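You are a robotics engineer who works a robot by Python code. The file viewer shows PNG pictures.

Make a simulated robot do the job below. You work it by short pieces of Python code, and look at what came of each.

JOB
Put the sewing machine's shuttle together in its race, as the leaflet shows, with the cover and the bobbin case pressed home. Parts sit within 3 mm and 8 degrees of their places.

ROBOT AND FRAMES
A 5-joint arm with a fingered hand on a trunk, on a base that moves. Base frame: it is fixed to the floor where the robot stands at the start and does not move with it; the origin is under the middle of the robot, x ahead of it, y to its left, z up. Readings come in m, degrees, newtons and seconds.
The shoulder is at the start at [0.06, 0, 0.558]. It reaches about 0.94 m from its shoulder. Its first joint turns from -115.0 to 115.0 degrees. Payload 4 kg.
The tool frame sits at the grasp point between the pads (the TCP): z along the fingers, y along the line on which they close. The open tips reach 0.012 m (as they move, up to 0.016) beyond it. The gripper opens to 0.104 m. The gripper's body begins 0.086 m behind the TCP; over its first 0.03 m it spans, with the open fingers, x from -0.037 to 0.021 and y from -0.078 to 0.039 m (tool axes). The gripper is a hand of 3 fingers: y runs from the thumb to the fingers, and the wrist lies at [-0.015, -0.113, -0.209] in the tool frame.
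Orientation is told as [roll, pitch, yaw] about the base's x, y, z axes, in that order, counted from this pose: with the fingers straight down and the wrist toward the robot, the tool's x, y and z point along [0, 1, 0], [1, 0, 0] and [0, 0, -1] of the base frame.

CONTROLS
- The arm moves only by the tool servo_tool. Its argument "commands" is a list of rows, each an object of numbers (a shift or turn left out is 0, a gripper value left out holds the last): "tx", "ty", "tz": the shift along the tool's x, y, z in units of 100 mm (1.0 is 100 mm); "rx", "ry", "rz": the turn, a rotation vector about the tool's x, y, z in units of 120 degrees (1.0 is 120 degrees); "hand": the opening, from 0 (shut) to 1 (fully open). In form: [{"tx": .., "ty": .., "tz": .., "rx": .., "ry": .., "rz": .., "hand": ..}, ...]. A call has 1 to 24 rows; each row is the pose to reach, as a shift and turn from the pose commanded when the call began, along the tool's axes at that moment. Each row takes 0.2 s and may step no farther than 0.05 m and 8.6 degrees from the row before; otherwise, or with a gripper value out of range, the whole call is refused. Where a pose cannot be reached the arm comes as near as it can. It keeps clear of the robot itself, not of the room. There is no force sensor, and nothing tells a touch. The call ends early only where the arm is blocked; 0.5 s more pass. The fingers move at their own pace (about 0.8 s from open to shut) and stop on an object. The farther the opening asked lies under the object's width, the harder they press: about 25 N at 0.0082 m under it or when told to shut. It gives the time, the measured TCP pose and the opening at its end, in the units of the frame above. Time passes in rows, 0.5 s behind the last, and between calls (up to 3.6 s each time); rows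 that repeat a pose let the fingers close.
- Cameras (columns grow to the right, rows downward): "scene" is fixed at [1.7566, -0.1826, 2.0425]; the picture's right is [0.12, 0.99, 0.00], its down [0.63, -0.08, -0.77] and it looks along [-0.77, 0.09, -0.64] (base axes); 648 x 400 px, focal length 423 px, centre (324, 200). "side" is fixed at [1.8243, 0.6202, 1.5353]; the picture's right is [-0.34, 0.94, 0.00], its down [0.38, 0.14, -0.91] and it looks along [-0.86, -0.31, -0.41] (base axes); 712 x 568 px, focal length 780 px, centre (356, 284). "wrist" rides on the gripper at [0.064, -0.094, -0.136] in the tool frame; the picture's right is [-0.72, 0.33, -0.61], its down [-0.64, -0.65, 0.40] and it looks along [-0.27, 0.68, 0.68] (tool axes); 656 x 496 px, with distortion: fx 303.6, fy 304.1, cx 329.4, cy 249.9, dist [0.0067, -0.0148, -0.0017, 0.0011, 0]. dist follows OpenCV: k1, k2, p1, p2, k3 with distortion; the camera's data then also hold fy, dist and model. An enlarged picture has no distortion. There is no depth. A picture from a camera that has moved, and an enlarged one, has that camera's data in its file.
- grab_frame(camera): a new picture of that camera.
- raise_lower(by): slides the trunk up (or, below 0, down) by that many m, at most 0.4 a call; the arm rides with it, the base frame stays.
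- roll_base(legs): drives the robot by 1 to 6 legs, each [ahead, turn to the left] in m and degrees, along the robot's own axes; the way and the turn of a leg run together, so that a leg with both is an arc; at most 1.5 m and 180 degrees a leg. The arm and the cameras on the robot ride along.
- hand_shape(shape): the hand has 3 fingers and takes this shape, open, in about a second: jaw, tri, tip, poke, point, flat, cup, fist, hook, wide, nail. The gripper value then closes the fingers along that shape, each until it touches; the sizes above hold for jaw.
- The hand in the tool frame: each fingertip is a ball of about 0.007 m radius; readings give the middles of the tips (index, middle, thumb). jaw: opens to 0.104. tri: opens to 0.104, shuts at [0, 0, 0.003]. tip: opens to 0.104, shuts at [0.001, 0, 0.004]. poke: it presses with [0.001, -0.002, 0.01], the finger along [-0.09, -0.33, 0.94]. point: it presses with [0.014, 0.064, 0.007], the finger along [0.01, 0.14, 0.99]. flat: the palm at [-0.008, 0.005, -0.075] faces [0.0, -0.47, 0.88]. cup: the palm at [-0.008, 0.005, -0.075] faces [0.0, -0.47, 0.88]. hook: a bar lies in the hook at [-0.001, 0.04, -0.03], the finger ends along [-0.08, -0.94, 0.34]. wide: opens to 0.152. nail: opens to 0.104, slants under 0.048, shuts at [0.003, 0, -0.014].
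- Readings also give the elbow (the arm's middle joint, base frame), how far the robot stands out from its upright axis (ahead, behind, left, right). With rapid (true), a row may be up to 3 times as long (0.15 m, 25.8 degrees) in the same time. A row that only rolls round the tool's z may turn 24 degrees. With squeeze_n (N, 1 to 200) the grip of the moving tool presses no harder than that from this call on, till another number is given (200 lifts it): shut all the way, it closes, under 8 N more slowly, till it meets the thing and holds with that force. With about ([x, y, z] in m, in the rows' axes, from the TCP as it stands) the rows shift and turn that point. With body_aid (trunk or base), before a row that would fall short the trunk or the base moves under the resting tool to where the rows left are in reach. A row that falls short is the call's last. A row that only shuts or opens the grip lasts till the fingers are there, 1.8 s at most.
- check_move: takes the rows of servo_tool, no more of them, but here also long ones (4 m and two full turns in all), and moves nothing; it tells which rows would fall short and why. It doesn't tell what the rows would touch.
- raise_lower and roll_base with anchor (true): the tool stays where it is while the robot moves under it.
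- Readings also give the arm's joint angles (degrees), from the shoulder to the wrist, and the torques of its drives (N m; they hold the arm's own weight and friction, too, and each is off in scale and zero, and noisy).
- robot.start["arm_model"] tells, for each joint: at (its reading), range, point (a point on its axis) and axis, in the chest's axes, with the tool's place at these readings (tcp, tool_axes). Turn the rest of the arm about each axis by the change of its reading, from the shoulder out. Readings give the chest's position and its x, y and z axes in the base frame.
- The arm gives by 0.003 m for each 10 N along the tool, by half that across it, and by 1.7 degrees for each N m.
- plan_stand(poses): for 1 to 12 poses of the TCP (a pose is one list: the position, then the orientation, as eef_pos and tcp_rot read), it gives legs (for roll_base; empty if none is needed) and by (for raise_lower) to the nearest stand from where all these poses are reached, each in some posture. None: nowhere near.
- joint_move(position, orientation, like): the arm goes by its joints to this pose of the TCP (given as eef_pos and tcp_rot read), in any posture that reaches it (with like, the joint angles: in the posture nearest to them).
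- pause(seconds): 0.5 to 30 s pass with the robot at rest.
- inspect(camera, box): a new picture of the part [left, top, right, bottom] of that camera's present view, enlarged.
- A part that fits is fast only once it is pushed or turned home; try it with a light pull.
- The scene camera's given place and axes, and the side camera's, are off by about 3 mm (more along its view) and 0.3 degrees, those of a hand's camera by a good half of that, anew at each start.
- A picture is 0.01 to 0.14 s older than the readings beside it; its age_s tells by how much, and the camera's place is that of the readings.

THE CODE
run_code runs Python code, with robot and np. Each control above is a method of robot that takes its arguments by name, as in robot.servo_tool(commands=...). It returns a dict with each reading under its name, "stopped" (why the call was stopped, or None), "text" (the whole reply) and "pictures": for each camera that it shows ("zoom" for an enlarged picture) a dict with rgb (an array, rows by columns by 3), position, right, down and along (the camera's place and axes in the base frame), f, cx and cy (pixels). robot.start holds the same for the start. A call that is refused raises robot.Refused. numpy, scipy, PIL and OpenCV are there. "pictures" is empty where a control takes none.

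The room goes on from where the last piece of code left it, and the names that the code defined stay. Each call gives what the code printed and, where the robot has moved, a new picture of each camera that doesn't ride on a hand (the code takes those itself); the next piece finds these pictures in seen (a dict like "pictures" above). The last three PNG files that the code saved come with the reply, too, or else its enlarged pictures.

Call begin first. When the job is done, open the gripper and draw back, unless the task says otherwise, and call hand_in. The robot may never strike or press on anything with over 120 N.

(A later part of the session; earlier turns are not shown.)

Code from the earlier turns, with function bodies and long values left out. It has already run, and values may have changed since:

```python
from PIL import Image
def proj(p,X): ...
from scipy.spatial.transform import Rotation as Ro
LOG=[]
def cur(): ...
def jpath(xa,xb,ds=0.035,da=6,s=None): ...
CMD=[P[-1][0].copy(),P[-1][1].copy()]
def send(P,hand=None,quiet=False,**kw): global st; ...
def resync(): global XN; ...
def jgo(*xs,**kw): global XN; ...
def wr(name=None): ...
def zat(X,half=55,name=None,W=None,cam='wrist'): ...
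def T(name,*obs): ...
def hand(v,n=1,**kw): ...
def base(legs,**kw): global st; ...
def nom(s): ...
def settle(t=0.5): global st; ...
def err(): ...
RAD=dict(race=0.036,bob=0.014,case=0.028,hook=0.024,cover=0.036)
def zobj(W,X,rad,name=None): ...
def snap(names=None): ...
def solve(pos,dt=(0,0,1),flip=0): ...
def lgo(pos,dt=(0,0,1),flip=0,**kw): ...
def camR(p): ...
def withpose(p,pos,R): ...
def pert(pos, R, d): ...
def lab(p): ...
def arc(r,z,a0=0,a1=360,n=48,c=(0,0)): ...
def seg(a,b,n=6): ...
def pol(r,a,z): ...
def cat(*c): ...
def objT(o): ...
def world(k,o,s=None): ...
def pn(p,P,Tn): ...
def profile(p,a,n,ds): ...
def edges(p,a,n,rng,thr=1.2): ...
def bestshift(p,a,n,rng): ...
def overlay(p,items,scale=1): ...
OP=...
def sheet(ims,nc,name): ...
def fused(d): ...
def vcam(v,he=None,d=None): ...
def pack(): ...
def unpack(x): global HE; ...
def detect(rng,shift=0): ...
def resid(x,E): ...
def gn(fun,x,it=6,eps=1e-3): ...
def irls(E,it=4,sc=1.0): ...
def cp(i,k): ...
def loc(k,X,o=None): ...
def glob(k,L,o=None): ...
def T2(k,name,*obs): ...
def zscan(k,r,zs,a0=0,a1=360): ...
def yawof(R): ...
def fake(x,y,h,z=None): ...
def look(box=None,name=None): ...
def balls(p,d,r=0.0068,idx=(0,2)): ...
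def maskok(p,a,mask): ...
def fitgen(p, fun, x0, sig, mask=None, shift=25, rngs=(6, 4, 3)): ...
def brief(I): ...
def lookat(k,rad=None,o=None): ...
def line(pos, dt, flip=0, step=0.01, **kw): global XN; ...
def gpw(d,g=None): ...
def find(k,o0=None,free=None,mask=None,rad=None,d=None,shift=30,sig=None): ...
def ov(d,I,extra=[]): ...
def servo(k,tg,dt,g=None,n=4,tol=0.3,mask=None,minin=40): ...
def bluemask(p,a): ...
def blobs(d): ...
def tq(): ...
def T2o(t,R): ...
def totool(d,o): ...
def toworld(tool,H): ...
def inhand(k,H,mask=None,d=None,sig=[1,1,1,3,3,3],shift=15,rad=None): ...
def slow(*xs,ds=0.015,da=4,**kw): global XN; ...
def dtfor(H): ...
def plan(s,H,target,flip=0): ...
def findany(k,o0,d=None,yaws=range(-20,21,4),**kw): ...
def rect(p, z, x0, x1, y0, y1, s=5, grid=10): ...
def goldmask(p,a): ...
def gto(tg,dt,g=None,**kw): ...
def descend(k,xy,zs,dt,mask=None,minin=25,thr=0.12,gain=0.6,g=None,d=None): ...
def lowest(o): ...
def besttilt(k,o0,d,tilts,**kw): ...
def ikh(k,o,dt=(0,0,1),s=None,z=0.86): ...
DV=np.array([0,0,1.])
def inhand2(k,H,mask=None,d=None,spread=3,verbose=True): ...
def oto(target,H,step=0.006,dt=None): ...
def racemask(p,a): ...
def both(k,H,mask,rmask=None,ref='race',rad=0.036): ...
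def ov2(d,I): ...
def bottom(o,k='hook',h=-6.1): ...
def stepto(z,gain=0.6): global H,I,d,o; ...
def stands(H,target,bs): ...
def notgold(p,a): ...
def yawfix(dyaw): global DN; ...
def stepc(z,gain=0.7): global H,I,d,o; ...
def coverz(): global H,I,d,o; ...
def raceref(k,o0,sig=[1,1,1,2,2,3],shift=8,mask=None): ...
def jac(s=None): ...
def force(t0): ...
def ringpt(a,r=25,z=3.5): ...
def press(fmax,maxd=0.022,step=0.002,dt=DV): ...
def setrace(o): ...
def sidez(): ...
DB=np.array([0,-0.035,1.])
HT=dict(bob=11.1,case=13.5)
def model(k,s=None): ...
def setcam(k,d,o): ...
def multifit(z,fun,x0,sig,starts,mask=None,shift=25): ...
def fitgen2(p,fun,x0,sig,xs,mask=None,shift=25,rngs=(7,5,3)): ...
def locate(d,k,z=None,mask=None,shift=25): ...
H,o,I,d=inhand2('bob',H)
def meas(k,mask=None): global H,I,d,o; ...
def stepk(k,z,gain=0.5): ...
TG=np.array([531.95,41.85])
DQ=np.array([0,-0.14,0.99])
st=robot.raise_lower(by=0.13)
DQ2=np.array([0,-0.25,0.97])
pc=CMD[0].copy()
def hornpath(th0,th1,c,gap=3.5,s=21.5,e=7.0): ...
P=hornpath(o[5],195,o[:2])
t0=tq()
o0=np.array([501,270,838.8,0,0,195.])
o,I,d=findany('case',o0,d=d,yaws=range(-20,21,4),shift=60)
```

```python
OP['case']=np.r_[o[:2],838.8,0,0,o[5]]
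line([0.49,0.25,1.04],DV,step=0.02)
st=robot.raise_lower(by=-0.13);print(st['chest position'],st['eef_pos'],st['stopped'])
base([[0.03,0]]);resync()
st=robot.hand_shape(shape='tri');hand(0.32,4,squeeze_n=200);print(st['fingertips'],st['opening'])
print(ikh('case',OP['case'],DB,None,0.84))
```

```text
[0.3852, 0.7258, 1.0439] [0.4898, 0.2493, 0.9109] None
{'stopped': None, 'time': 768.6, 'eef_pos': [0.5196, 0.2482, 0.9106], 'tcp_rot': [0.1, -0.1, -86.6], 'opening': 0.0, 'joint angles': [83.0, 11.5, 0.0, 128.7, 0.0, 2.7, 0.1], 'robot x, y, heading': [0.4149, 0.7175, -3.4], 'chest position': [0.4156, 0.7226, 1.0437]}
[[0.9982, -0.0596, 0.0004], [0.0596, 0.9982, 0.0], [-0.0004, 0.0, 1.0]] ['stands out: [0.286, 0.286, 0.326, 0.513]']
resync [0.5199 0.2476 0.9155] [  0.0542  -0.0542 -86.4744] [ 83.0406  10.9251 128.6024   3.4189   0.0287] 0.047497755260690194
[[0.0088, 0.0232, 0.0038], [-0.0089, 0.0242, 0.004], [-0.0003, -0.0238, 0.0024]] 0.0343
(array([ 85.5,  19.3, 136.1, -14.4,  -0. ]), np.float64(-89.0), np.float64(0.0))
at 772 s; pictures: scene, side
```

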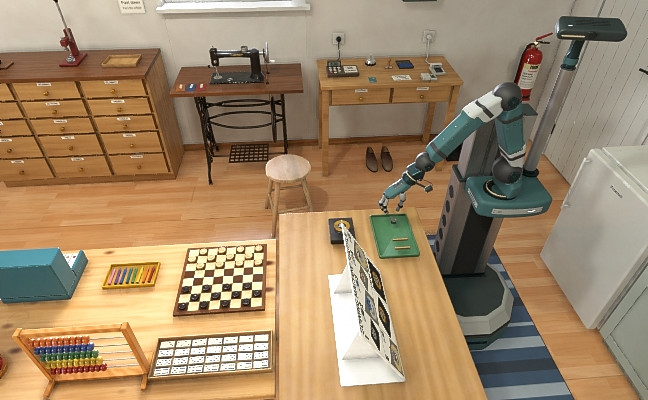

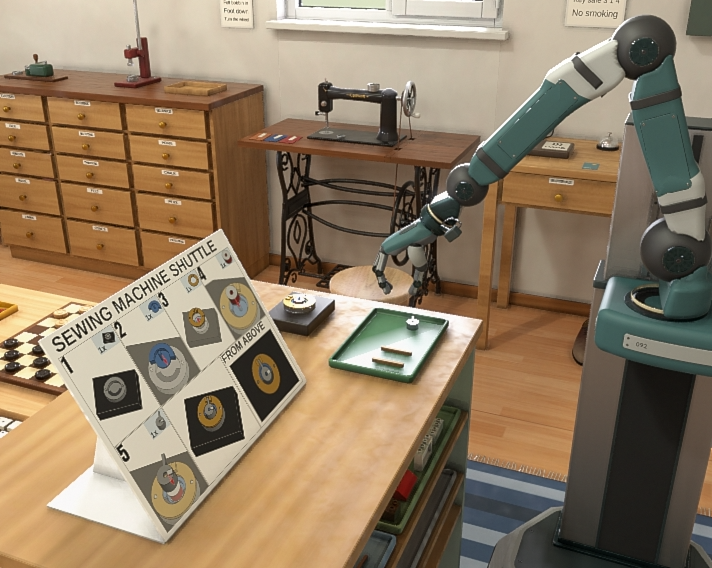

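```python
print(H[0])
GP=np.array([0,0.0012,0.0035])
CX=OP['case'][:2]
gto([*CX,872],DB,step=0.01)
d=lookat('case');setcam('case',d,OP['case']);o,I,d=find('case',d=d,sig=[5,5,5,.001,.001,3]);print(o.round(2),I['n'],I['inl'],I['med'],st['eef_pos'])
OP['case']=np.r_[o[:2],838.8,0,0,o[5]] if abs(o[2]-838.8)<1 else OP['case']
CX=OP['case'][:2]
I=locate(d,'case');print((gpw(d)*1000).round(2),I['n'],I['inl'],I['med'],I['x'].round(1),tq())
d,I=descend('case',CX,[858,848],DB,d=d)
print(st['eef_pos'],st['tcp_rot'])
Image.fromarray(ov(d,I)).save('u.png')
z=zat(OP['case'][:3]/1000+[0,0.0,0.005],30,'v.png',cam='side')
```

```text
[-0.0002 -0.0003  0.0008]
[500.   268.99 838.34   0.    -0.   195.48] 78 75 0.23 [0.4999, 0.2716, 0.8749]
[499.52 269.54 871.57] 77 76 0.23 [ 0.2 -0.2 -0.2  0.   0.  -0. ] [  0.02 -10.56  -5.32  -0.66   0.07]
858 [500.12 268.72 858.37] 80 76 0.21 [  0.15 -11.05  -4.96  -0.71   0.08]
848 [499.43 269.56 847.94] 92 88 0.3 [  0.04 -11.22  -4.78  -0.68   0.09]
[0.4996, 0.2701, 0.8519] [0.1, -1.8, -88.9]
at 778 s; pictures: scene, side, u.png, v.png
```

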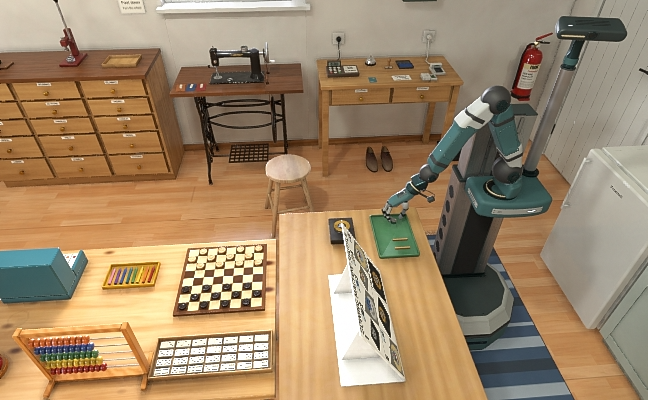

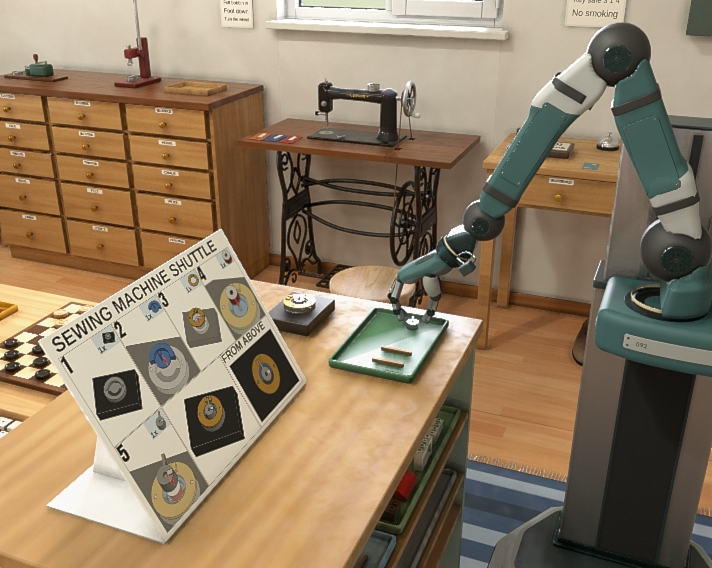

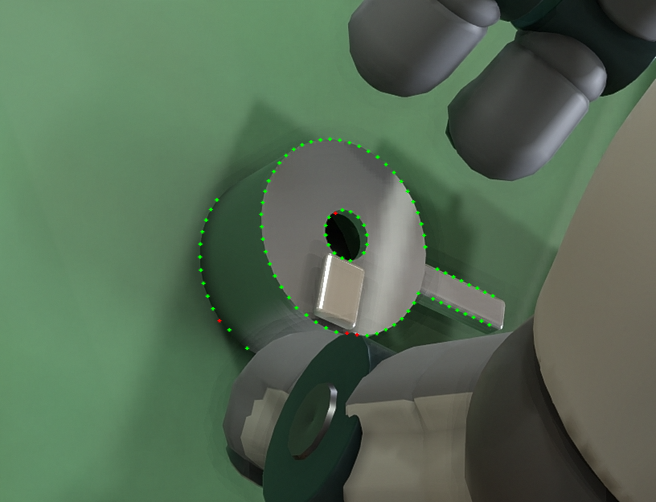

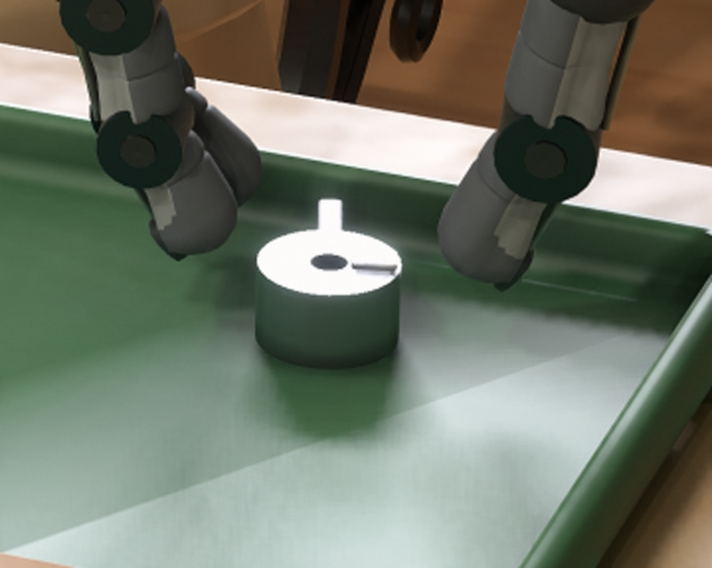

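```python
d,I=descend('case',CX,[841,837.2,836.1],DB,d=d)
g=gpw(d)*1000;print(g.round(2),st['eef_pos'])
ims=[zat(OP['case'][:3]/1000+[0,0.0,0.005],30,cam='side')['rgb']]
H=totool(d,OP['case']);print(H[0])
if abs(g[2]-836.1)<0.9 and np.linalg.norm(g[:2]-CX)<1.2:
    hand(0.25,2,squeeze_n=5);hand(0,3,squeeze_n=5);print(st['opening'],st['fingertips'],tq())
    ims.append(zat(OP['case'][:3]/1000+[0,0.0,0.005],30,cam='side')['rgb'])
    H,o,I,d=inhand2('case',H)
    Image.fromarray(ov(d,I)).save('w.png')
sheet(ims,2,'x.png')
```

```text
841 [499.82 268.6  840.05] 94 94 0.33 [  0.09 -11.44  -4.6   -0.69   0.09]
837.2 [499.8  268.74 838.1 ] 92 91 0.28 [  0.04 -11.57  -4.63  -0.7    0.09]
836.1 [499.74 268.68 836.04] 90 90 0.27 [  0.03 -11.81  -4.54  -0.68   0.08]
[499.74 268.68 836.04] [0.5, 0.2707, 0.8403]
[0.0003 0.001  0.0007]
0.0182 [[0.0094, 0.0144, 0.0038], [-0.0082, 0.0158, 0.0039], [-0.0005, -0.0154, 0.0028]] [  0.09 -11.62  -4.37  -0.64   0.07]
world [ 500.03  269.69  839.57    0.97   -0.53 -163.1 ] shift [-0.29 -0.45 -0.36] turn [ 0.94  0.59 -1.4 ] 68 61 0.25 0.0184
at 785 s; pictures: scene, side, w.png, x.png
```

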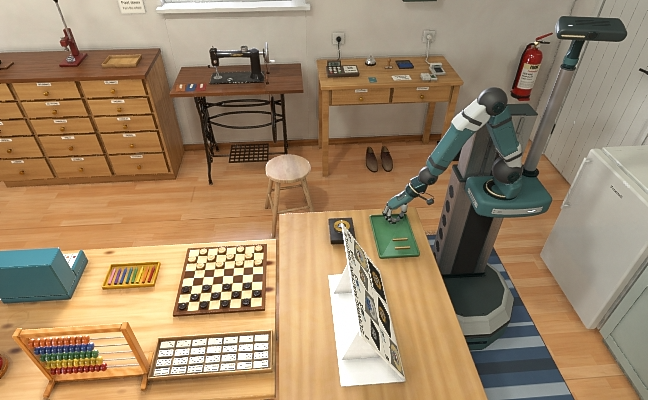

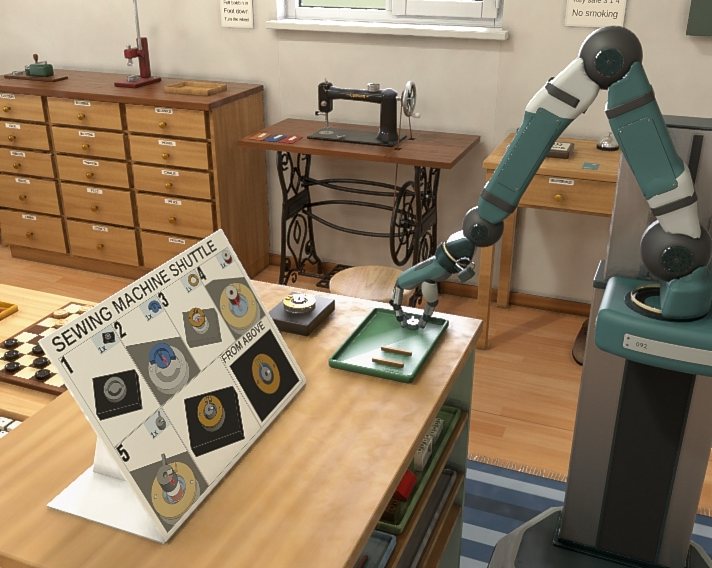

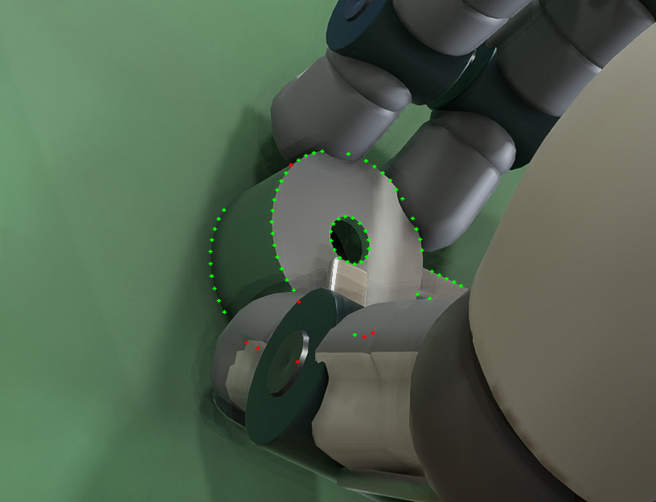

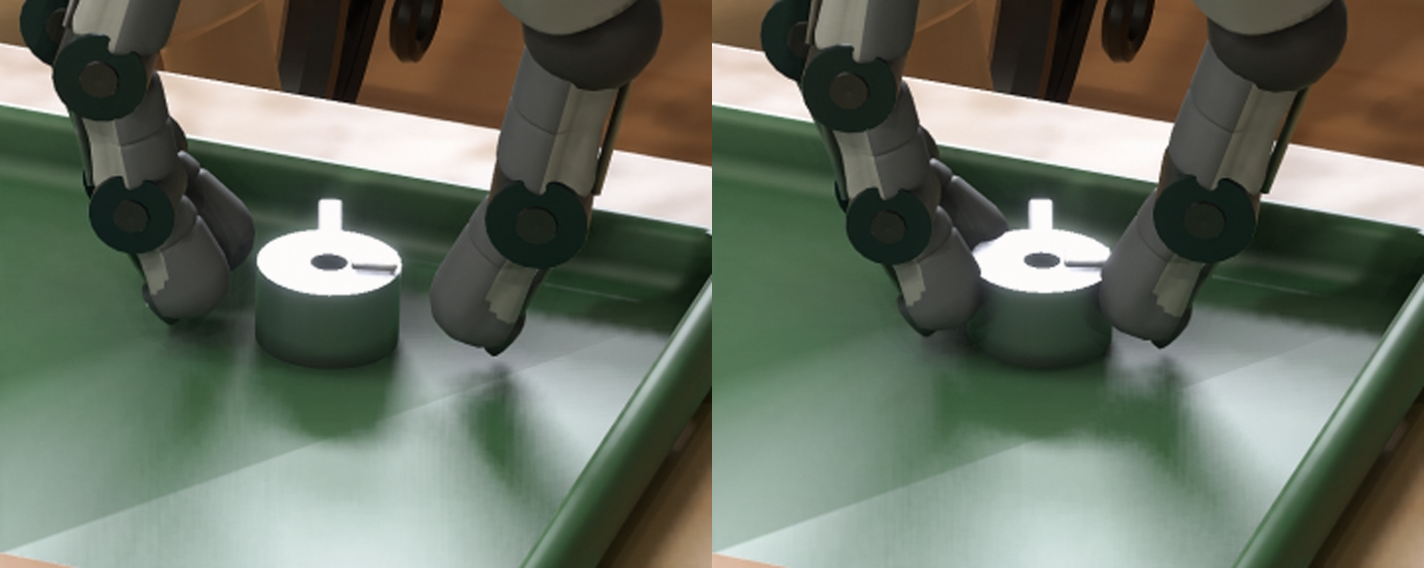

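```python
line(CMD[0]+[0,0,0.01],DB,step=0.003)
H,o,I,d=inhand2('case',H)
settle(5);H,o,I,d=inhand2('case',H);print(H[0],dtfor(H))
Image.fromarray(ov(d,I)).save('w.png')
z=zat(OP['case'][:3]/1000+[0,0.0,0.005],30,'y.png',cam='side')
for (x,y,h) in [(0.042,0.25,-90),(0.042,0.28,-90),(0.042,0.22,-90),(0.042,0.24,0)]:
    r=plan(fake(x,y,h),H,[*TG,880]);print(x,y,h,r[0].round(1),round(r[3],2),r[4].round(1))
```

```text
world [ 499.52  270.34  849.06    0.88   -0.44 -163.09] shift [-0.05  0.09  0.11] turn [-0.04 -0.04  0.03] 62 55 0.25 0.0184
world [ 499.53  270.61  849.17    0.64   -0.29 -160.02] shift [ 0.02 -0.31 -0.12] turn [-0.26 -0.02 -3.08] 63 58 0.2 0.0185
[-0.0001  0.0003  0.0004] [ 0.0043 -0.0428  0.9991]
0.042 0.25 -90 [-71.5  20.  124.2  -3.6  -0.4] 0.0 [532.   41.8 880.    0.    0.  -89.3]
0.042 0.28 -90 [-68.4  21.1 122.3  -2.9  -0.4] 0.0 [532.   41.8 880.    0.    0.  -92.5]
0.042 0.22 -90 [-74.8  19.  125.7  -4.2  -0.4] 0.0 [532.   41.8 880.    0.    0.  -86.1]
0.042 0.24 0 [ 26.5  15.3 131.6  -6.4  -0.4] 0.0 [532.   41.8 880.    0.    0.  -97.4]
at 792 s; pictures: scene, side, w.png, y.png
```

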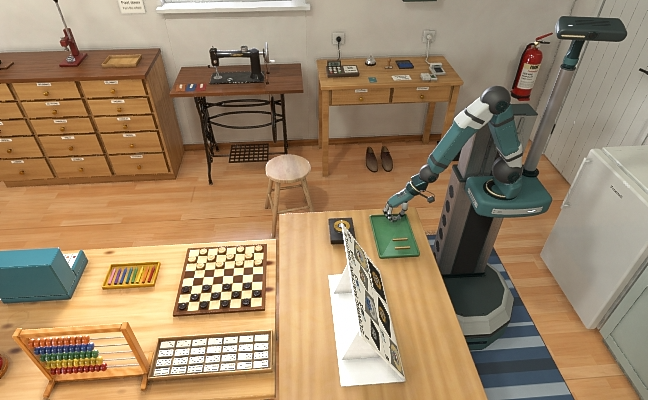

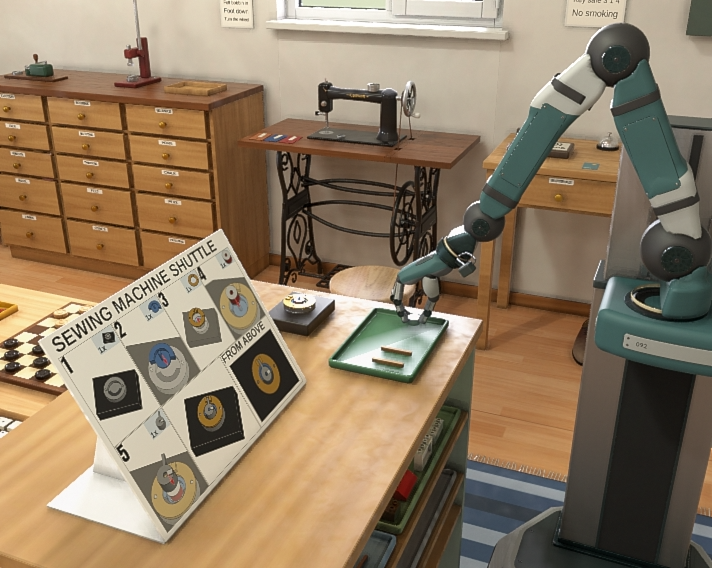

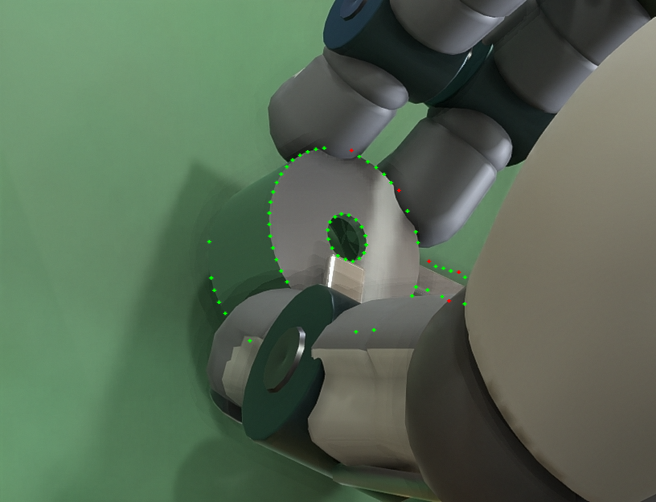

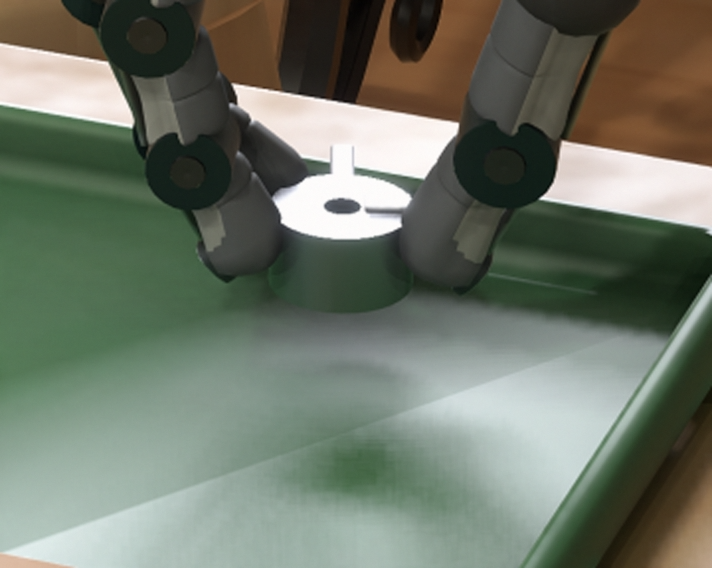

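```python
from matplotlib.path import Path as _Pth
```

```text
Traceback (most recent call last):
  File "code138", line 1, in <module>
    from matplotlib.path import Path as _Pth
ModuleNotFoundError: No module named 'matplotlib'
at 792 s; pictures: none, as the robot has not moved
```

```python
import cv2
polys=[[(222,315),(250,287),(290,281),(325,280),(365,297),(410,290),(463,286),(463,230),(656,230),(656,500),(200,500),(205,350)],[(328,140),(358,140),(358,165),(328,160)],[(380,165),(400,165),(425,235),(405,235)]]
o1=o.copy();o1[5]=-163.1
setcam('case',d,o1);MP,MT=model('case');t,R=objT(o1);uv=proj(d['z'],MP/1000@R.T+t)
VIS=np.array([not any(cv2.pointPolygonTest(np.array(p,np.float32),(float(a),float(b)),False)>=0 for p in polys) for a,b in uv]);print(VIS.sum(),len(VIS))
CM=(MP[VIS],MT[VIS])
def fitc(d,H,sig=[1,1,1,2,2,2]):
    z=d['z'];o0=toworld(d['tool'],H)
    def fun(x):
        t,R=objT(x);return z,CM[0]/1000@R.T+t,CM[1]@R.T
    o,I=fitgen(z,fun,o0,sig,None,6)
    H2=totool(d,o);print('case',o.round(2),'shift',((H2[0]-H[0])*1000).round(2),'turn',np.degrees(Ro.from_matrix(H2[1]@H[1].T).as_rotvec()).round(2),I['n'],I['inl'],I['med'],I['sd'],st['opening'])
    return H2,o,I
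def inh(H):
    d=look();o0=toworld(d['tool'],H);z=zobj(d['Wc'],o0[:3]/1000,RAD['case']-0.004);lab(z);d['z']=withpose(z,*d['cam'])
    return (*fitc(d,H),d)
H=totool(d,o1)
H,o,I=fitc(d,H);H,o,I=fitc(d,H)
line(CMD[0]+[0,0,0.03],DB,step=0.006)
H,o,I,d=inh(H);H,o,I=fitc(d,H);print(H[0],dtfor(H))
Image.fromarray(ov(d,I)).save('w.png')
```

```text
52 98
case [ 499.59  270.75  849.34    0.74   -0.16 -163.44] shift [ 0.06 -0.13 -0.18] turn [ 0.1  -0.14  0.33] 46 44 0.17 [0.2  0.35 0.47 0.63 0.64 0.47] 0.0185
case [ 499.62  270.8   849.41    0.78   -0.13 -163.45] shift [ 0.03 -0.05 -0.07] turn [ 0.04 -0.03  0.01] 46 44 0.16 [0.2  0.35 0.47 0.62 0.64 0.47] 0.0185
case [ 500.03  271.18  879.97    0.03   -0.16 -163.05] shift [-0.15 -0.06  0.2 ] turn [-0.76 -0.08 -0.46] 50 48 0.19 [0.15 0.28 0.38 0.5  0.39 0.35] 0.0174
case [ 500.01  271.15  879.92   -0.03   -0.2  -163.04] shift [-0.02  0.03  0.05] turn [-0.07  0.03 -0.01] 50 48 0.19 [0.15 0.28 0.38 0.5  0.39 0.35] 0.0174
[-0.0001  0.0001  0.0004] [ 0.0005 -0.031   0.9995]
at 794 s; pictures: scene, side, w.png
```

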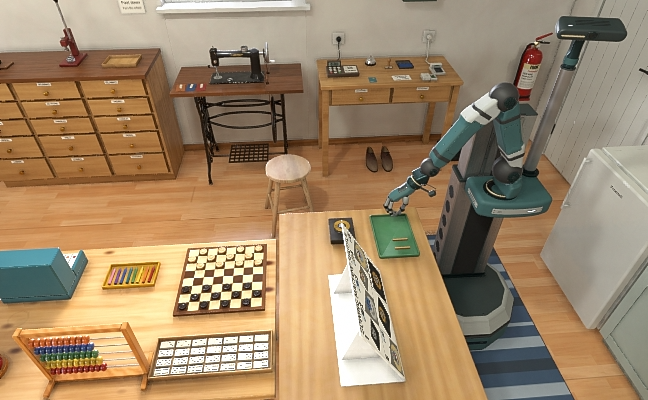

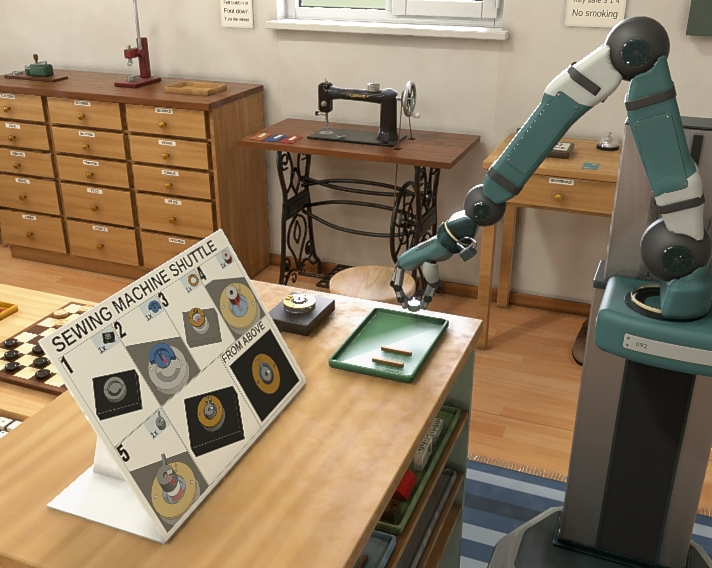

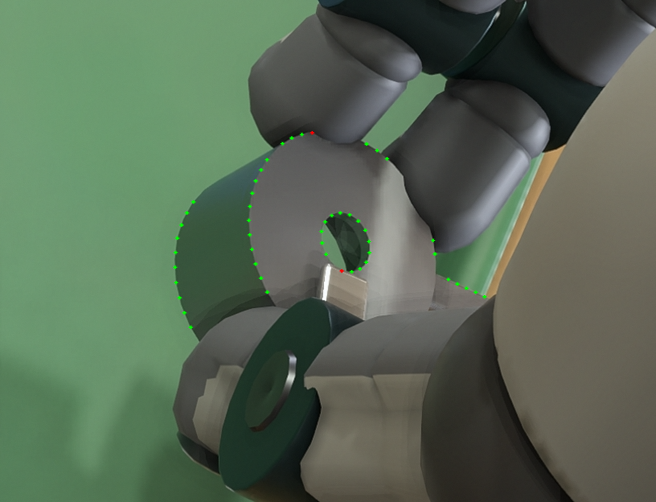

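```python
last=None
for s in LOG:
    if 'robot x, y, heading' not in s: continue
    b=np.array(s['robot x, y, heading'])
    if last is None or np.abs(b-last)[:2].max()>0.03 or abs(b[2]-last[2])>3:
        print(round(s['time']),b,s['stands out'],np.array(s['chest axes'])[2].round(4),s['joint angles'][0],s['chest position']);last=b
for (x,y,h) in [(0.042,0.26,-90),(0.042,0.21,0),(0.0,0.23,-45),(0.03,0.24,-60)]:
    r=plan(fake(x,y,h),H,[*TG,880]);print(x,y,h,r[0].round(1),round(r[3],2),r[4].round(1))
```

```text
6 [-0.0017  0.0006  0.2   ] [0.286, 0.286, 0.326, 0.33] [-0.0001 -0.0247  0.9997] -66.6 [-0.0005, -0.0241, 0.9597]
51 [ 0.0302 -0.0009 -0.    ] [0.592, 0.286, 0.326, 0.33] [-0.0002 -0.0246  0.9997] -12.6 [0.0298, -0.0235, 0.9595]
54 [ 0.03    0.0007 44.9   ] [0.586, 0.29, 0.326, 0.326] [-0.0106 -0.0108  0.9999] -12.5 [0.0194, -0.0087, 0.96]
58 [ 0.0265  0.2416 90.8   ] [0.588, 0.286, 0.326, 0.326] [-0.0003 -0.0001  1.    ] -12.6 [0.026, 0.243, 0.9625]
62 [ 0.0299  0.2424 -0.7   ] [0.587, 0.286, 0.326, 0.326] [0.0002 0.0001 1.    ] -12.6 [0.0278, 0.2442, 0.9626]
110 [ 0.0284  0.2402 21.5   ] [0.56, 0.286, 0.326, 0.326] [0.0001 0.     1.    ] 13.3 [0.0263, 0.2442, 1.0441]
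140 [ 0.0411  0.2577 54.5   ] [0.671, 0.286, 0.326, 0.326] [-0.0002 -0.0002  1.    ] 19.9 [0.0412, 0.2635, 1.0422]
346 [ 0.0453  0.7428 89.3   ] [0.31, 0.286, 0.326, 0.469] [0.     0.0008 1.    ] 64.9 [0.0426, 0.745, 1.0442]
350 [ 0.0422  0.7445 -3.    ] [0.309, 0.286, 0.326, 0.469] [ 0.     -0.0001  1.    ] 64.9 [0.0421, 0.745, 1.0441]
353 [ 0.5487  0.7128 -3.4   ] [0.309, 0.286, 0.326, 0.469] [0.0003 0.     1.    ] 64.9 [0.5484, 0.7154, 1.044]
439 [ 0.4116  0.7223 -3.2   ] [0.286, 0.286, 0.326, 0.541] [-0.0005  0.      1.    ] 83.1 [0.4119, 0.7229, 1.0422]
466 [ 0.6497  0.7114 -3.4   ] [0.286, 0.286, 0.326, 0.495] [-0.0008  0.      1.    ] 88.1 [0.6488, 0.7095, 1.0433]
494 [ 0.3865  0.7303 -3.4   ] [0.286, 0.286, 0.326, 0.51] [-0.0016  0.      1.    ] 80.6 [0.3839, 0.7245, 1.0432]
0.042 0.26 -90 [-70.4  20.5 123.   -2.3  -0.1] 0.0 [532.   41.8 880.    0.    0.  -93.6]
0.042 0.21 0 [ 23.2  14.  133.3  -6.1  -0.1] 0.0 [532.   41.8 880.    0.    0.  -97.3]
0.0 0.23 -45 [-26.7  20.  123.8  -2.6  -0.1] 0.0 [532.   41.8 880.    0.    0.  -92.3]
0.03 0.24 -60 [-41.   18.  127.1  -3.8  -0.1] 0.0 [532.   41.8 880.    0.    0.  -93. ]
at 794 s; pictures: none, as the robot has not moved
```

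```python
DN=dtfor(H)
def pos(): return st['robot x, y, heading']
def bmove(leg):
    global st
    st=robot.roll_base(legs=[leg]);LOG.append(st);print(pos(),st['chest position'],st['eef_pos'],st['stopped'],st['opening'],[l for l in st['text'].split('\n') if 'bump' in l]);resync();return st['stopped'] is None
line([0.52,0.265,0.925],DN,step=0.01)
line([0.66,0.262,0.925],DN,step=0.015)
ok=bmove([-0.19,0])
if ok:
    line([0.66,0.262,0.925],DN,step=0.015)
    ok=bmove([-(pos()[0]-0.035)/np.cos(np.radians(pos()[2])),0])
H,o,I,d=inh(H)
Image.fromarray(ov(d,I)).save('w.png')
```

```text
[0.2251, 0.7317, -3.0] [0.2261, 0.7333, 1.0431] [0.4698, 0.2745, 0.9244] None 0.0174 []
resync [0.4706 0.2732 0.9305] [ -0.1948  -1.9229 -69.3648] [ 66.4884  11.1454 125.6944   4.2237  -0.3926] 0.2791181606733679
[0.0324, 0.7421, -2.9] [0.0342, 0.7458, 1.0423] [0.4698, 0.2739, 0.9229] None 0.0174 []
resync [0.4697 0.2742 0.9288] [ -0.0445  -1.8822 -52.4473] [ 49.7098  26.0147 103.4537  11.6078  -0.2033] 0.5381380486412312
case [ 469.38  274.74  929.51   -0.14   -0.01 -126.66] shift [-0.09  0.12  0.05] turn [ 0.01 -0.04  0.02] 50 48 0.18 [0.06 0.31 0.37 0.33 0.52 0.34] 0.0174
at 805 s; pictures: scene, side, w.png
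```

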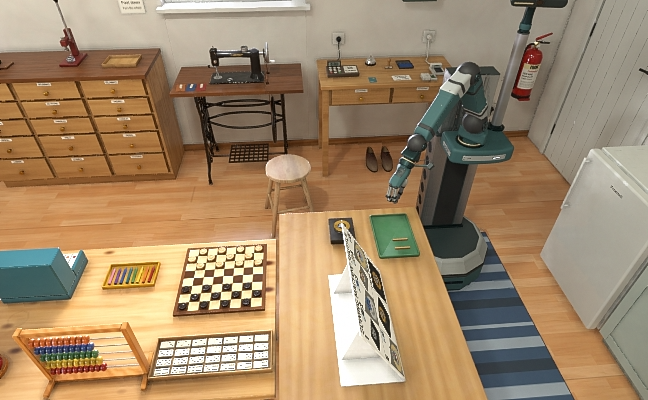

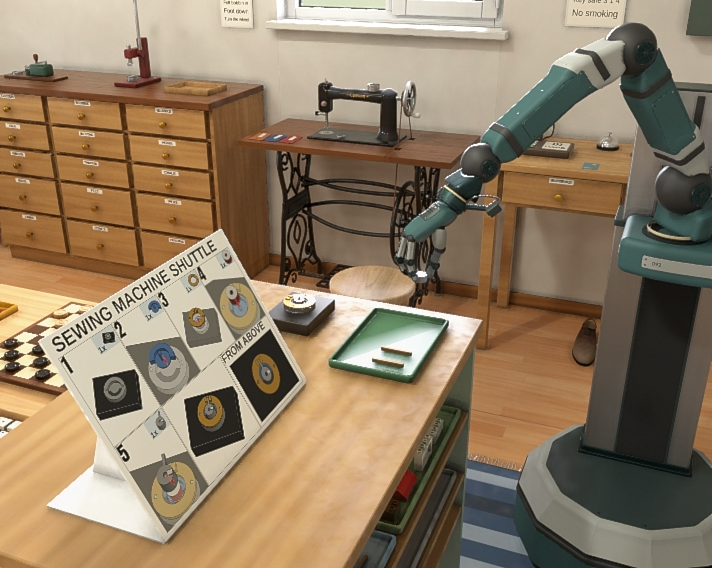

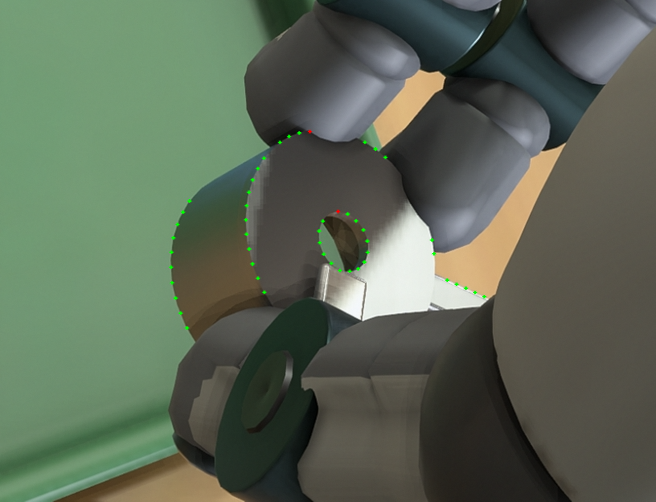

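```python
for i in range(4):
    ok=line([0.645,0.325,0.93],DN,step=0.015)
    if not ok:break
    ok=bmove([0,(-90-pos()[2])/(4-i)])
    if not ok:break
H,o,I,d=inh(H);print(st['stands out'],st['joint angles'])
```

```text
[0.03, 0.743, -24.5] [0.0332, 0.7448, 1.0417] [0.4469, 0.1289, 0.9293] None 0.0174 []
resync [0.4467 0.1288 0.9348] [  0.2059  -1.6489 -60.1822] [35.2776 39.3058 79.858  22.1829  0.2669] 0.1524504077121746
[0.0339, 0.7478, -46.6] [0.0333, 0.7448, 1.0417] [0.445, 0.1257, 0.93] None 0.0186 []
resync [0.4453 0.1263 0.9353] [  0.0236  -1.7887 -58.3711] [11.804  38.0079 82.0656 21.1305 -0.0507] 0.2146818047608709
[0.0337, 0.7482, -68.6] [0.0335, 0.7449, 1.0417] [0.4454, 0.1271, 0.9303] None 0.0169 []
resync [0.445  0.1273 0.9355] [ -0.0326  -1.9937 -56.412 ] [-11.9729  37.8195  82.4307  20.7475  -0.1074] 0.18490899254744617
[0.0333, 0.7475, -89.4] [0.0334, 0.7438, 1.0427] [0.4554, 0.1353, 0.9287] None 0.0183 []
resync [0.4553 0.1345 0.9347] [  0.208   -1.5986 -54.0198] [-35.6119  39.5388  79.6266  22.224    0.3122] 0.10557296608505747
case [ 457.88  133.86  934.16    0.52    1.99 -128.33] shift [ 0.08  0.65 -0.2 ] turn [ 1.41 -1.56  0.22] 50 48 0.21 [0.06 0.31 0.38 0.33 0.52 0.35] 0.0183
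[0.669, 0.286, 0.456, 0.326] [-35.6, 39.8, 0.0, 79.3, 0.0, 22.4, 0.3]
at 828 s; pictures: scene, side, 1776_zoom.png
```

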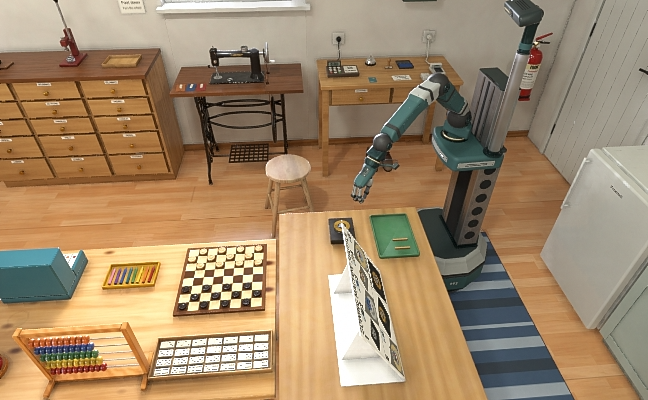

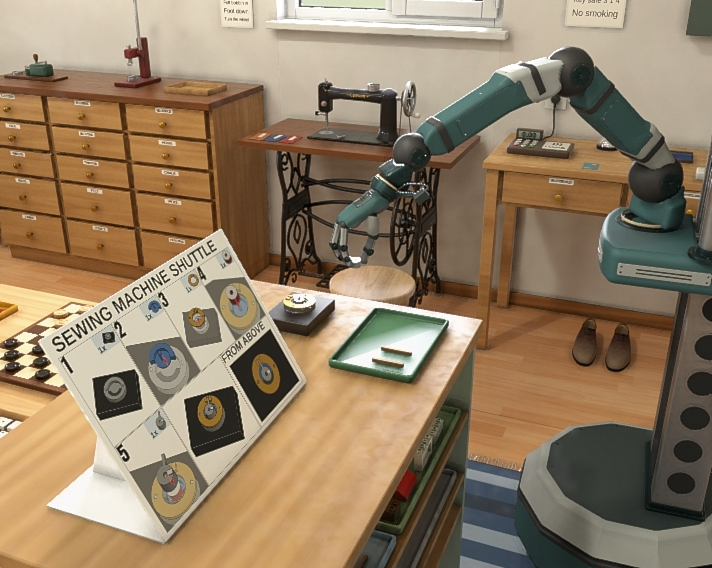

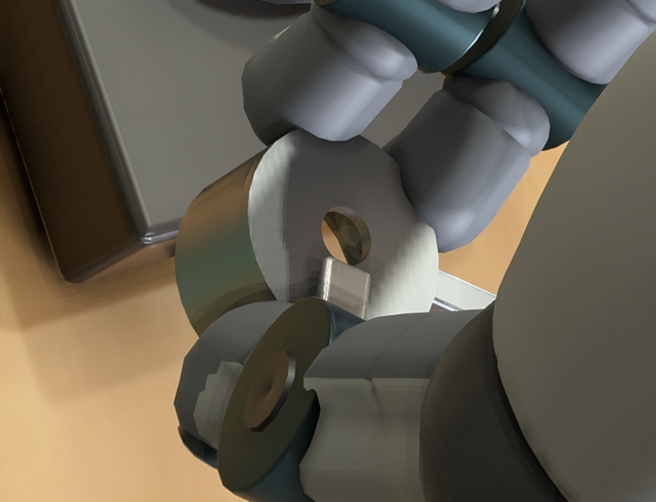

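```python
ok=line([0.52,0.31,0.93],DN,step=0.015)
if ok: ok=bmove([0.24,-(pos()[2]+90)*0.8])
H,o,I,d=inh(H)
if ok:
    for y in [0.24,0.26,0.28]:
        r=plan(fake(st['chest position'][0],y,pos()[2]),H,[*TG,880]);print(y,r[0].round(1),round(r[3],2),r[4].round(1))
    ok=line([0.52,0.30,0.93],DN,step=0.015)
    print(st['joint angles'])
    if ok: ok=bmove([st['chest position'][1]-0.275,0])
H,o,I,d=inh(H);print(st['stands out'],st['joint angles'],st['chest axes'],dtfor(H))
stands(H,[*TG,880],[-0.02,0,0.02,0.04])
Image.fromarray(ov(d,I)).save('w.png')
```

```text
[0.0331, 0.5108, -90.2] [0.0342, 0.5061, 1.044] [0.5157, 0.067, 0.9303] None 0.0179 []
resync [0.5155 0.0664 0.9354] [ -0.0466  -1.7719 -39.6355] [-50.541   27.435  100.2158  13.5524  -0.0645] 0.0881706303387289
case [ 516.5    66.74  935.91   -0.67    2.08 -114.7 ] shift [ 0.07 -0.02  0.21] turn [-0.27 -0.2   0.68] 48 46 0.16 [0.12 0.31 0.39 0.29 0.57 0.36] 0.0179
0.24 [-72.8  20.3 123.9  -4.1   2.7] 0.0 [532.   41.8 880.    0.    0.  -94.5]
0.26 [-70.7  21.  122.7  -3.7   2.7] 0.0 [532.   41.8 880.    0.    0.  -96.6]
0.28 [-68.7  21.7 121.4  -3.1   2.7] 0.0 [532.   41.8 880.    0.    0.  -98.7]
[-71.6, 13.2, 0.0, 122.8, 0.0, 5.1, -0.2]
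[0.0335, 0.2707, -89.8] [0.0348, 0.2747, 1.0429] [0.5193, 0.0711, 0.9298] None 0.017 []
resync [0.5199 0.0691 0.9347] [ -0.0743  -1.8155 -18.1889] [-71.6323  12.5982 122.7567   5.8334  -0.1719] 0.36892970446871703
case [520.28  68.4  934.68  -0.85  -0.42 -93.56] shift [-0.34 -0.38  0.02] turn [-1.82  1.1   0.24] 50 46 0.19 [0.22 0.24 0.38 0.3  0.57 0.38] 0.017
[0.286, 0.286, 0.537, 0.326] [-71.8, 12.7, 0.0, 122.6, 0.0, 5.9, -0.1] [[-0.0003, -1.0, -0.0001], [1.0, -0.0003, -0.0002], [0.0002, -0.0001, 1.0]] [-0.0107 -0.0197  0.9997]
-0.02 [-67.4  22.7 119.1   0.1   1. ] 0.0 [532.   41.8 880.    0.    0.  -98.8]
0 [-69.4  21.9 120.5  -0.5   1. ] 0.0 [532.   41.8 880.    0.    0.  -96.8]
0.02 [-71.4  21.1 121.7  -1.    1. ] 0.0 [532.   41.8 880.    0.    0.  -94.7]
0.04 [-73.5  20.5 122.8  -1.4   1. ] 0.0 [532.   41.8 880.    0.    0.  -92.6]
at 839 s; pictures: scene, side, w.png
```

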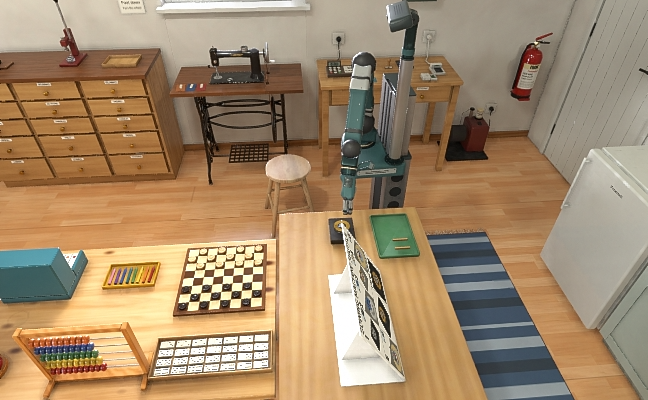

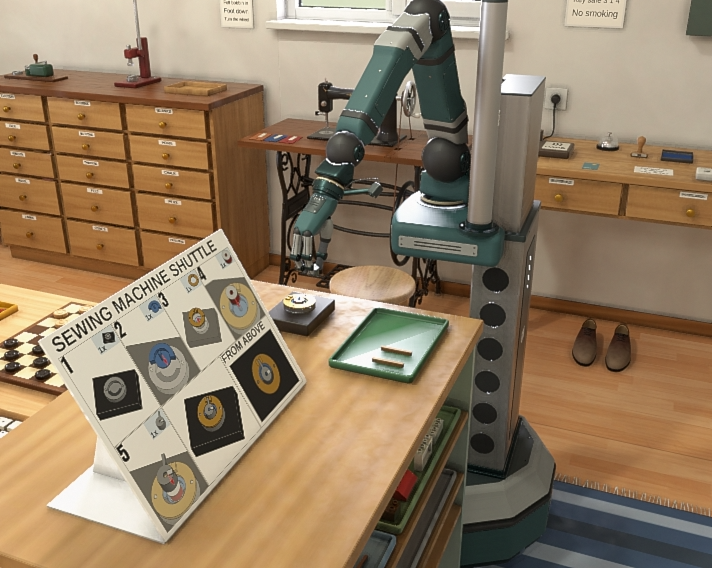

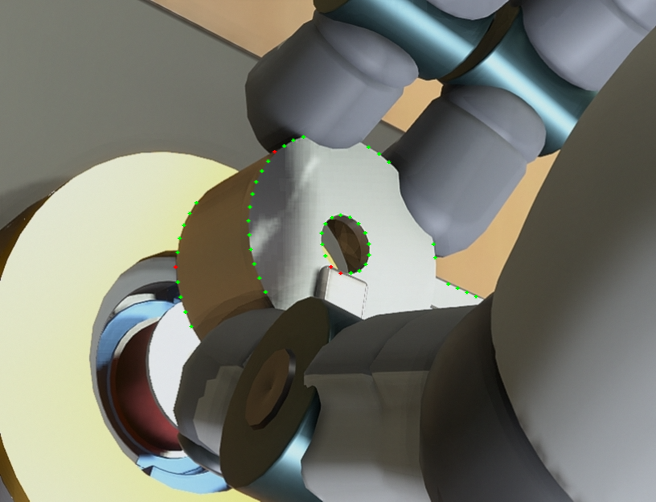

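```python
bmove([0.029,0])
H,o,I,d=inh(H);DN=dtfor(H)
ims=[]
for tg in [(505,15,905),(515,25,895)]:
    oto(tg,H,step=0.006)
    d=lookat('cover',0.04);I2=locate(d,'cover',mask=goldmask,shift=40);print(I2['n'],I2['inl'],I2['med'],I2['x'].round(2),I2['sd'])
    ims.append(ov(d,I2))
    z=zobj(d['Wc'],OP['cover'][:3]/1000,0.038);lab(z);d['z']=withpose(z,*d['cam'])
    o2,I3,_=find('cover',d=d,mask=goldmask,sig=[2,2,2,2,2,3],shift=8);print('cover',(o2-OP['cover']).round(2),I3['n'],I3['inl'],I3['med'],I3['sd'])
    ims.append(ov(d,I3))
sheet(ims,2,'w.png')
```

```text
[0.0331, 0.2462, -89.8] [0.0338, 0.2435, 1.0424] [0.5198, 0.0413, 0.9345] None 0.0182 []
resync [0.5201 0.04   0.9397] [ -0.042   -1.8139 -18.1688] [-71.8394  12.0412 122.3766   6.7613  -0.0039] 0.10214241529385266
case [521.2   40.24 939.59  -0.41   0.61 -93.9 ] shift [ 0.07  0.25 -0.2 ] turn [1.12 0.08 0.37] 49 48 0.19 [0.22 0.24 0.39 0.31 0.56 0.36] 0.0182
101 101 0.12 [ 0.26 -0.04 -0.03  0.    0.   -0.  ] [0.22 0.22 0.19 0.06 0.06 0.06]
cover [-0.01  0.01  0.02  0.03  0.01 -0.03] 103 103 0.13 [0.14 0.11 0.27 0.22 0.22 0.16]
93 90 0.15 [ 0.29  0.13  1.17 -0.    0.   -0.  ] [0.22 0.22 0.22 0.06 0.06 0.06]
cover [-0.   -0.   -0.    0.07 -0.09  0.01] 100 95 0.16 [0.17 0.13 0.33 0.27 0.26 0.2 ]
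at 845 s; pictures: scene, side, w.png
```

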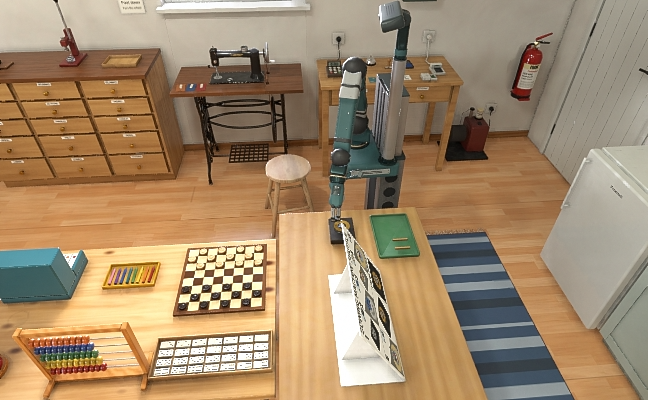

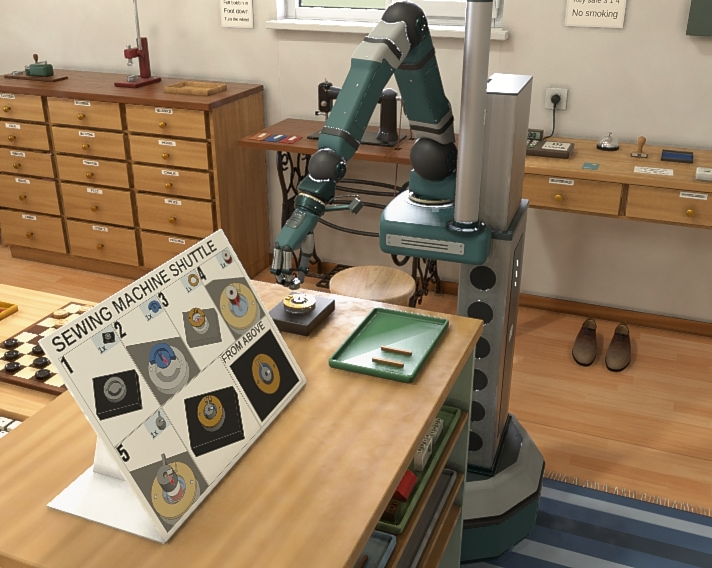

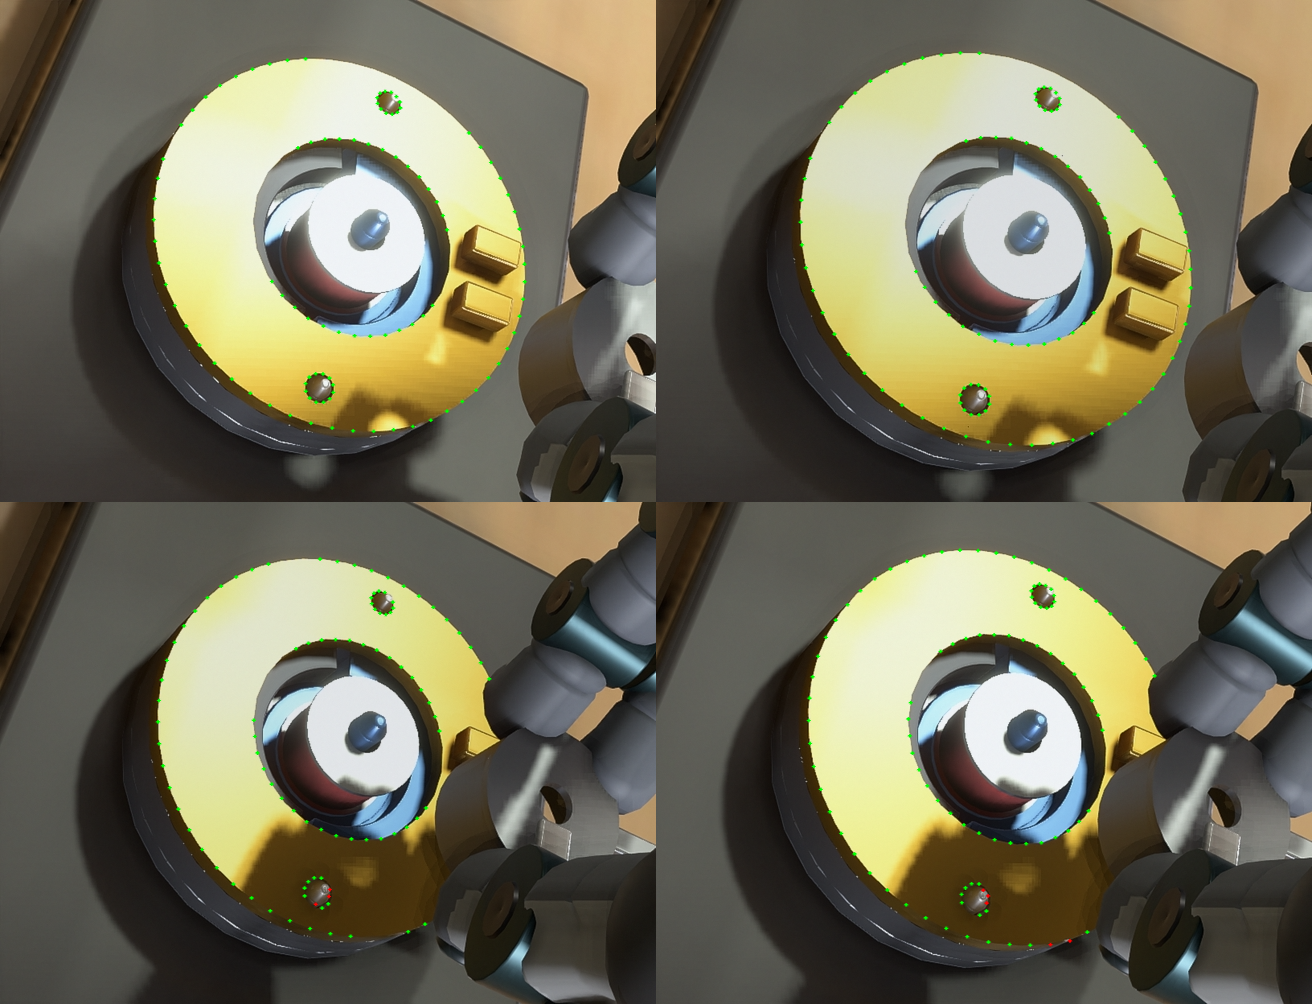

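```python
def meas2(ref=True):
    global H,o,I,d
    d=lookat('cover',0.036);I2=locate(d,'cover',mask=goldmask,shift=15);d['zr']=d['z'];d['Ir']=I2
    o0=toworld(d['tool'],H);z=zobj(d['Wc'],o0[:3]/1000,0.024);lab(z);d['z']=withpose(z,*d['cam'])
    H,o,I=fitc(d,H);b=bottom(o,'case',-HT['case']);hn=glob('case',[24,0,-3],o)
    print('   ref',I2['n'],I2['inl'],I2['med'],I2['x'][:3].round(2),'tq',tq(),'\n   bottom',(b-[*TG,0]).round(2),'top',(o[:2]-TG).round(2),'horn in cover frame',loc('cover',hn).round(2))
    return b
def step2(z,gain=0.5):
    b=bottom(o,'case',-HT['case']);e=np.r_[(TG-b[:2])*gain,z-b[2]]/1000
    line(CMD[0]+e,DN,step=0.001);return meas2()
def pics(n1='w.png',n2='x.png'):
    dd=dict(d);dd['z']=d['zr'];sheet([ov(d,I),ov(dd,d['Ir'])],2,n1);zat(np.r_[TG,870]/1000,22,n2,cam='side')
oto([*TG,895],H,step=0.006)
b=meas2()
DN=dtfor(H)
line(CMD[0]+np.r_[TG-b[:2],875-b[2]]/1000,DN,step=0.002)
b=meas2();pics()
```

```text
case [531.67  42.14 894.29   0.04   0.08 -93.96] shift [-0.01 -0.03 -0.02] turn [ 0.09  0.01 -0.03] 48 48 0.19 [0.23 0.24 0.39 0.3  0.55 0.36] 0.0182
   ref 77 75 0.13 [-0.21 -0.3  -0.05] tq [  0.02 -12.83  -5.86  -0.73   0.09] 
   bottom [ -0.3    0.3  880.79] top [-0.28  0.29] horn in cover frame [24.53 -0.92 28.62]
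case [531.87  41.43 888.84   0.     0.14 -93.89] shift [ 0.03 -0.05 -0.06] turn [ 0.04 -0.02 -0.06] 47 47 0.17 [0.23 0.24 0.39 0.3  0.55 0.36] 0.0182
   ref 73 70 0.14 [0.04 0.25 0.06] tq [  0.07 -13.3   -5.89  -0.72   0.09] 
   bottom [ -0.11  -0.42 875.34] top [-0.08 -0.42] horn in cover frame [25.23 -0.65 23.19]
at 848 s; pictures: scene, side, w.png, x.png
```

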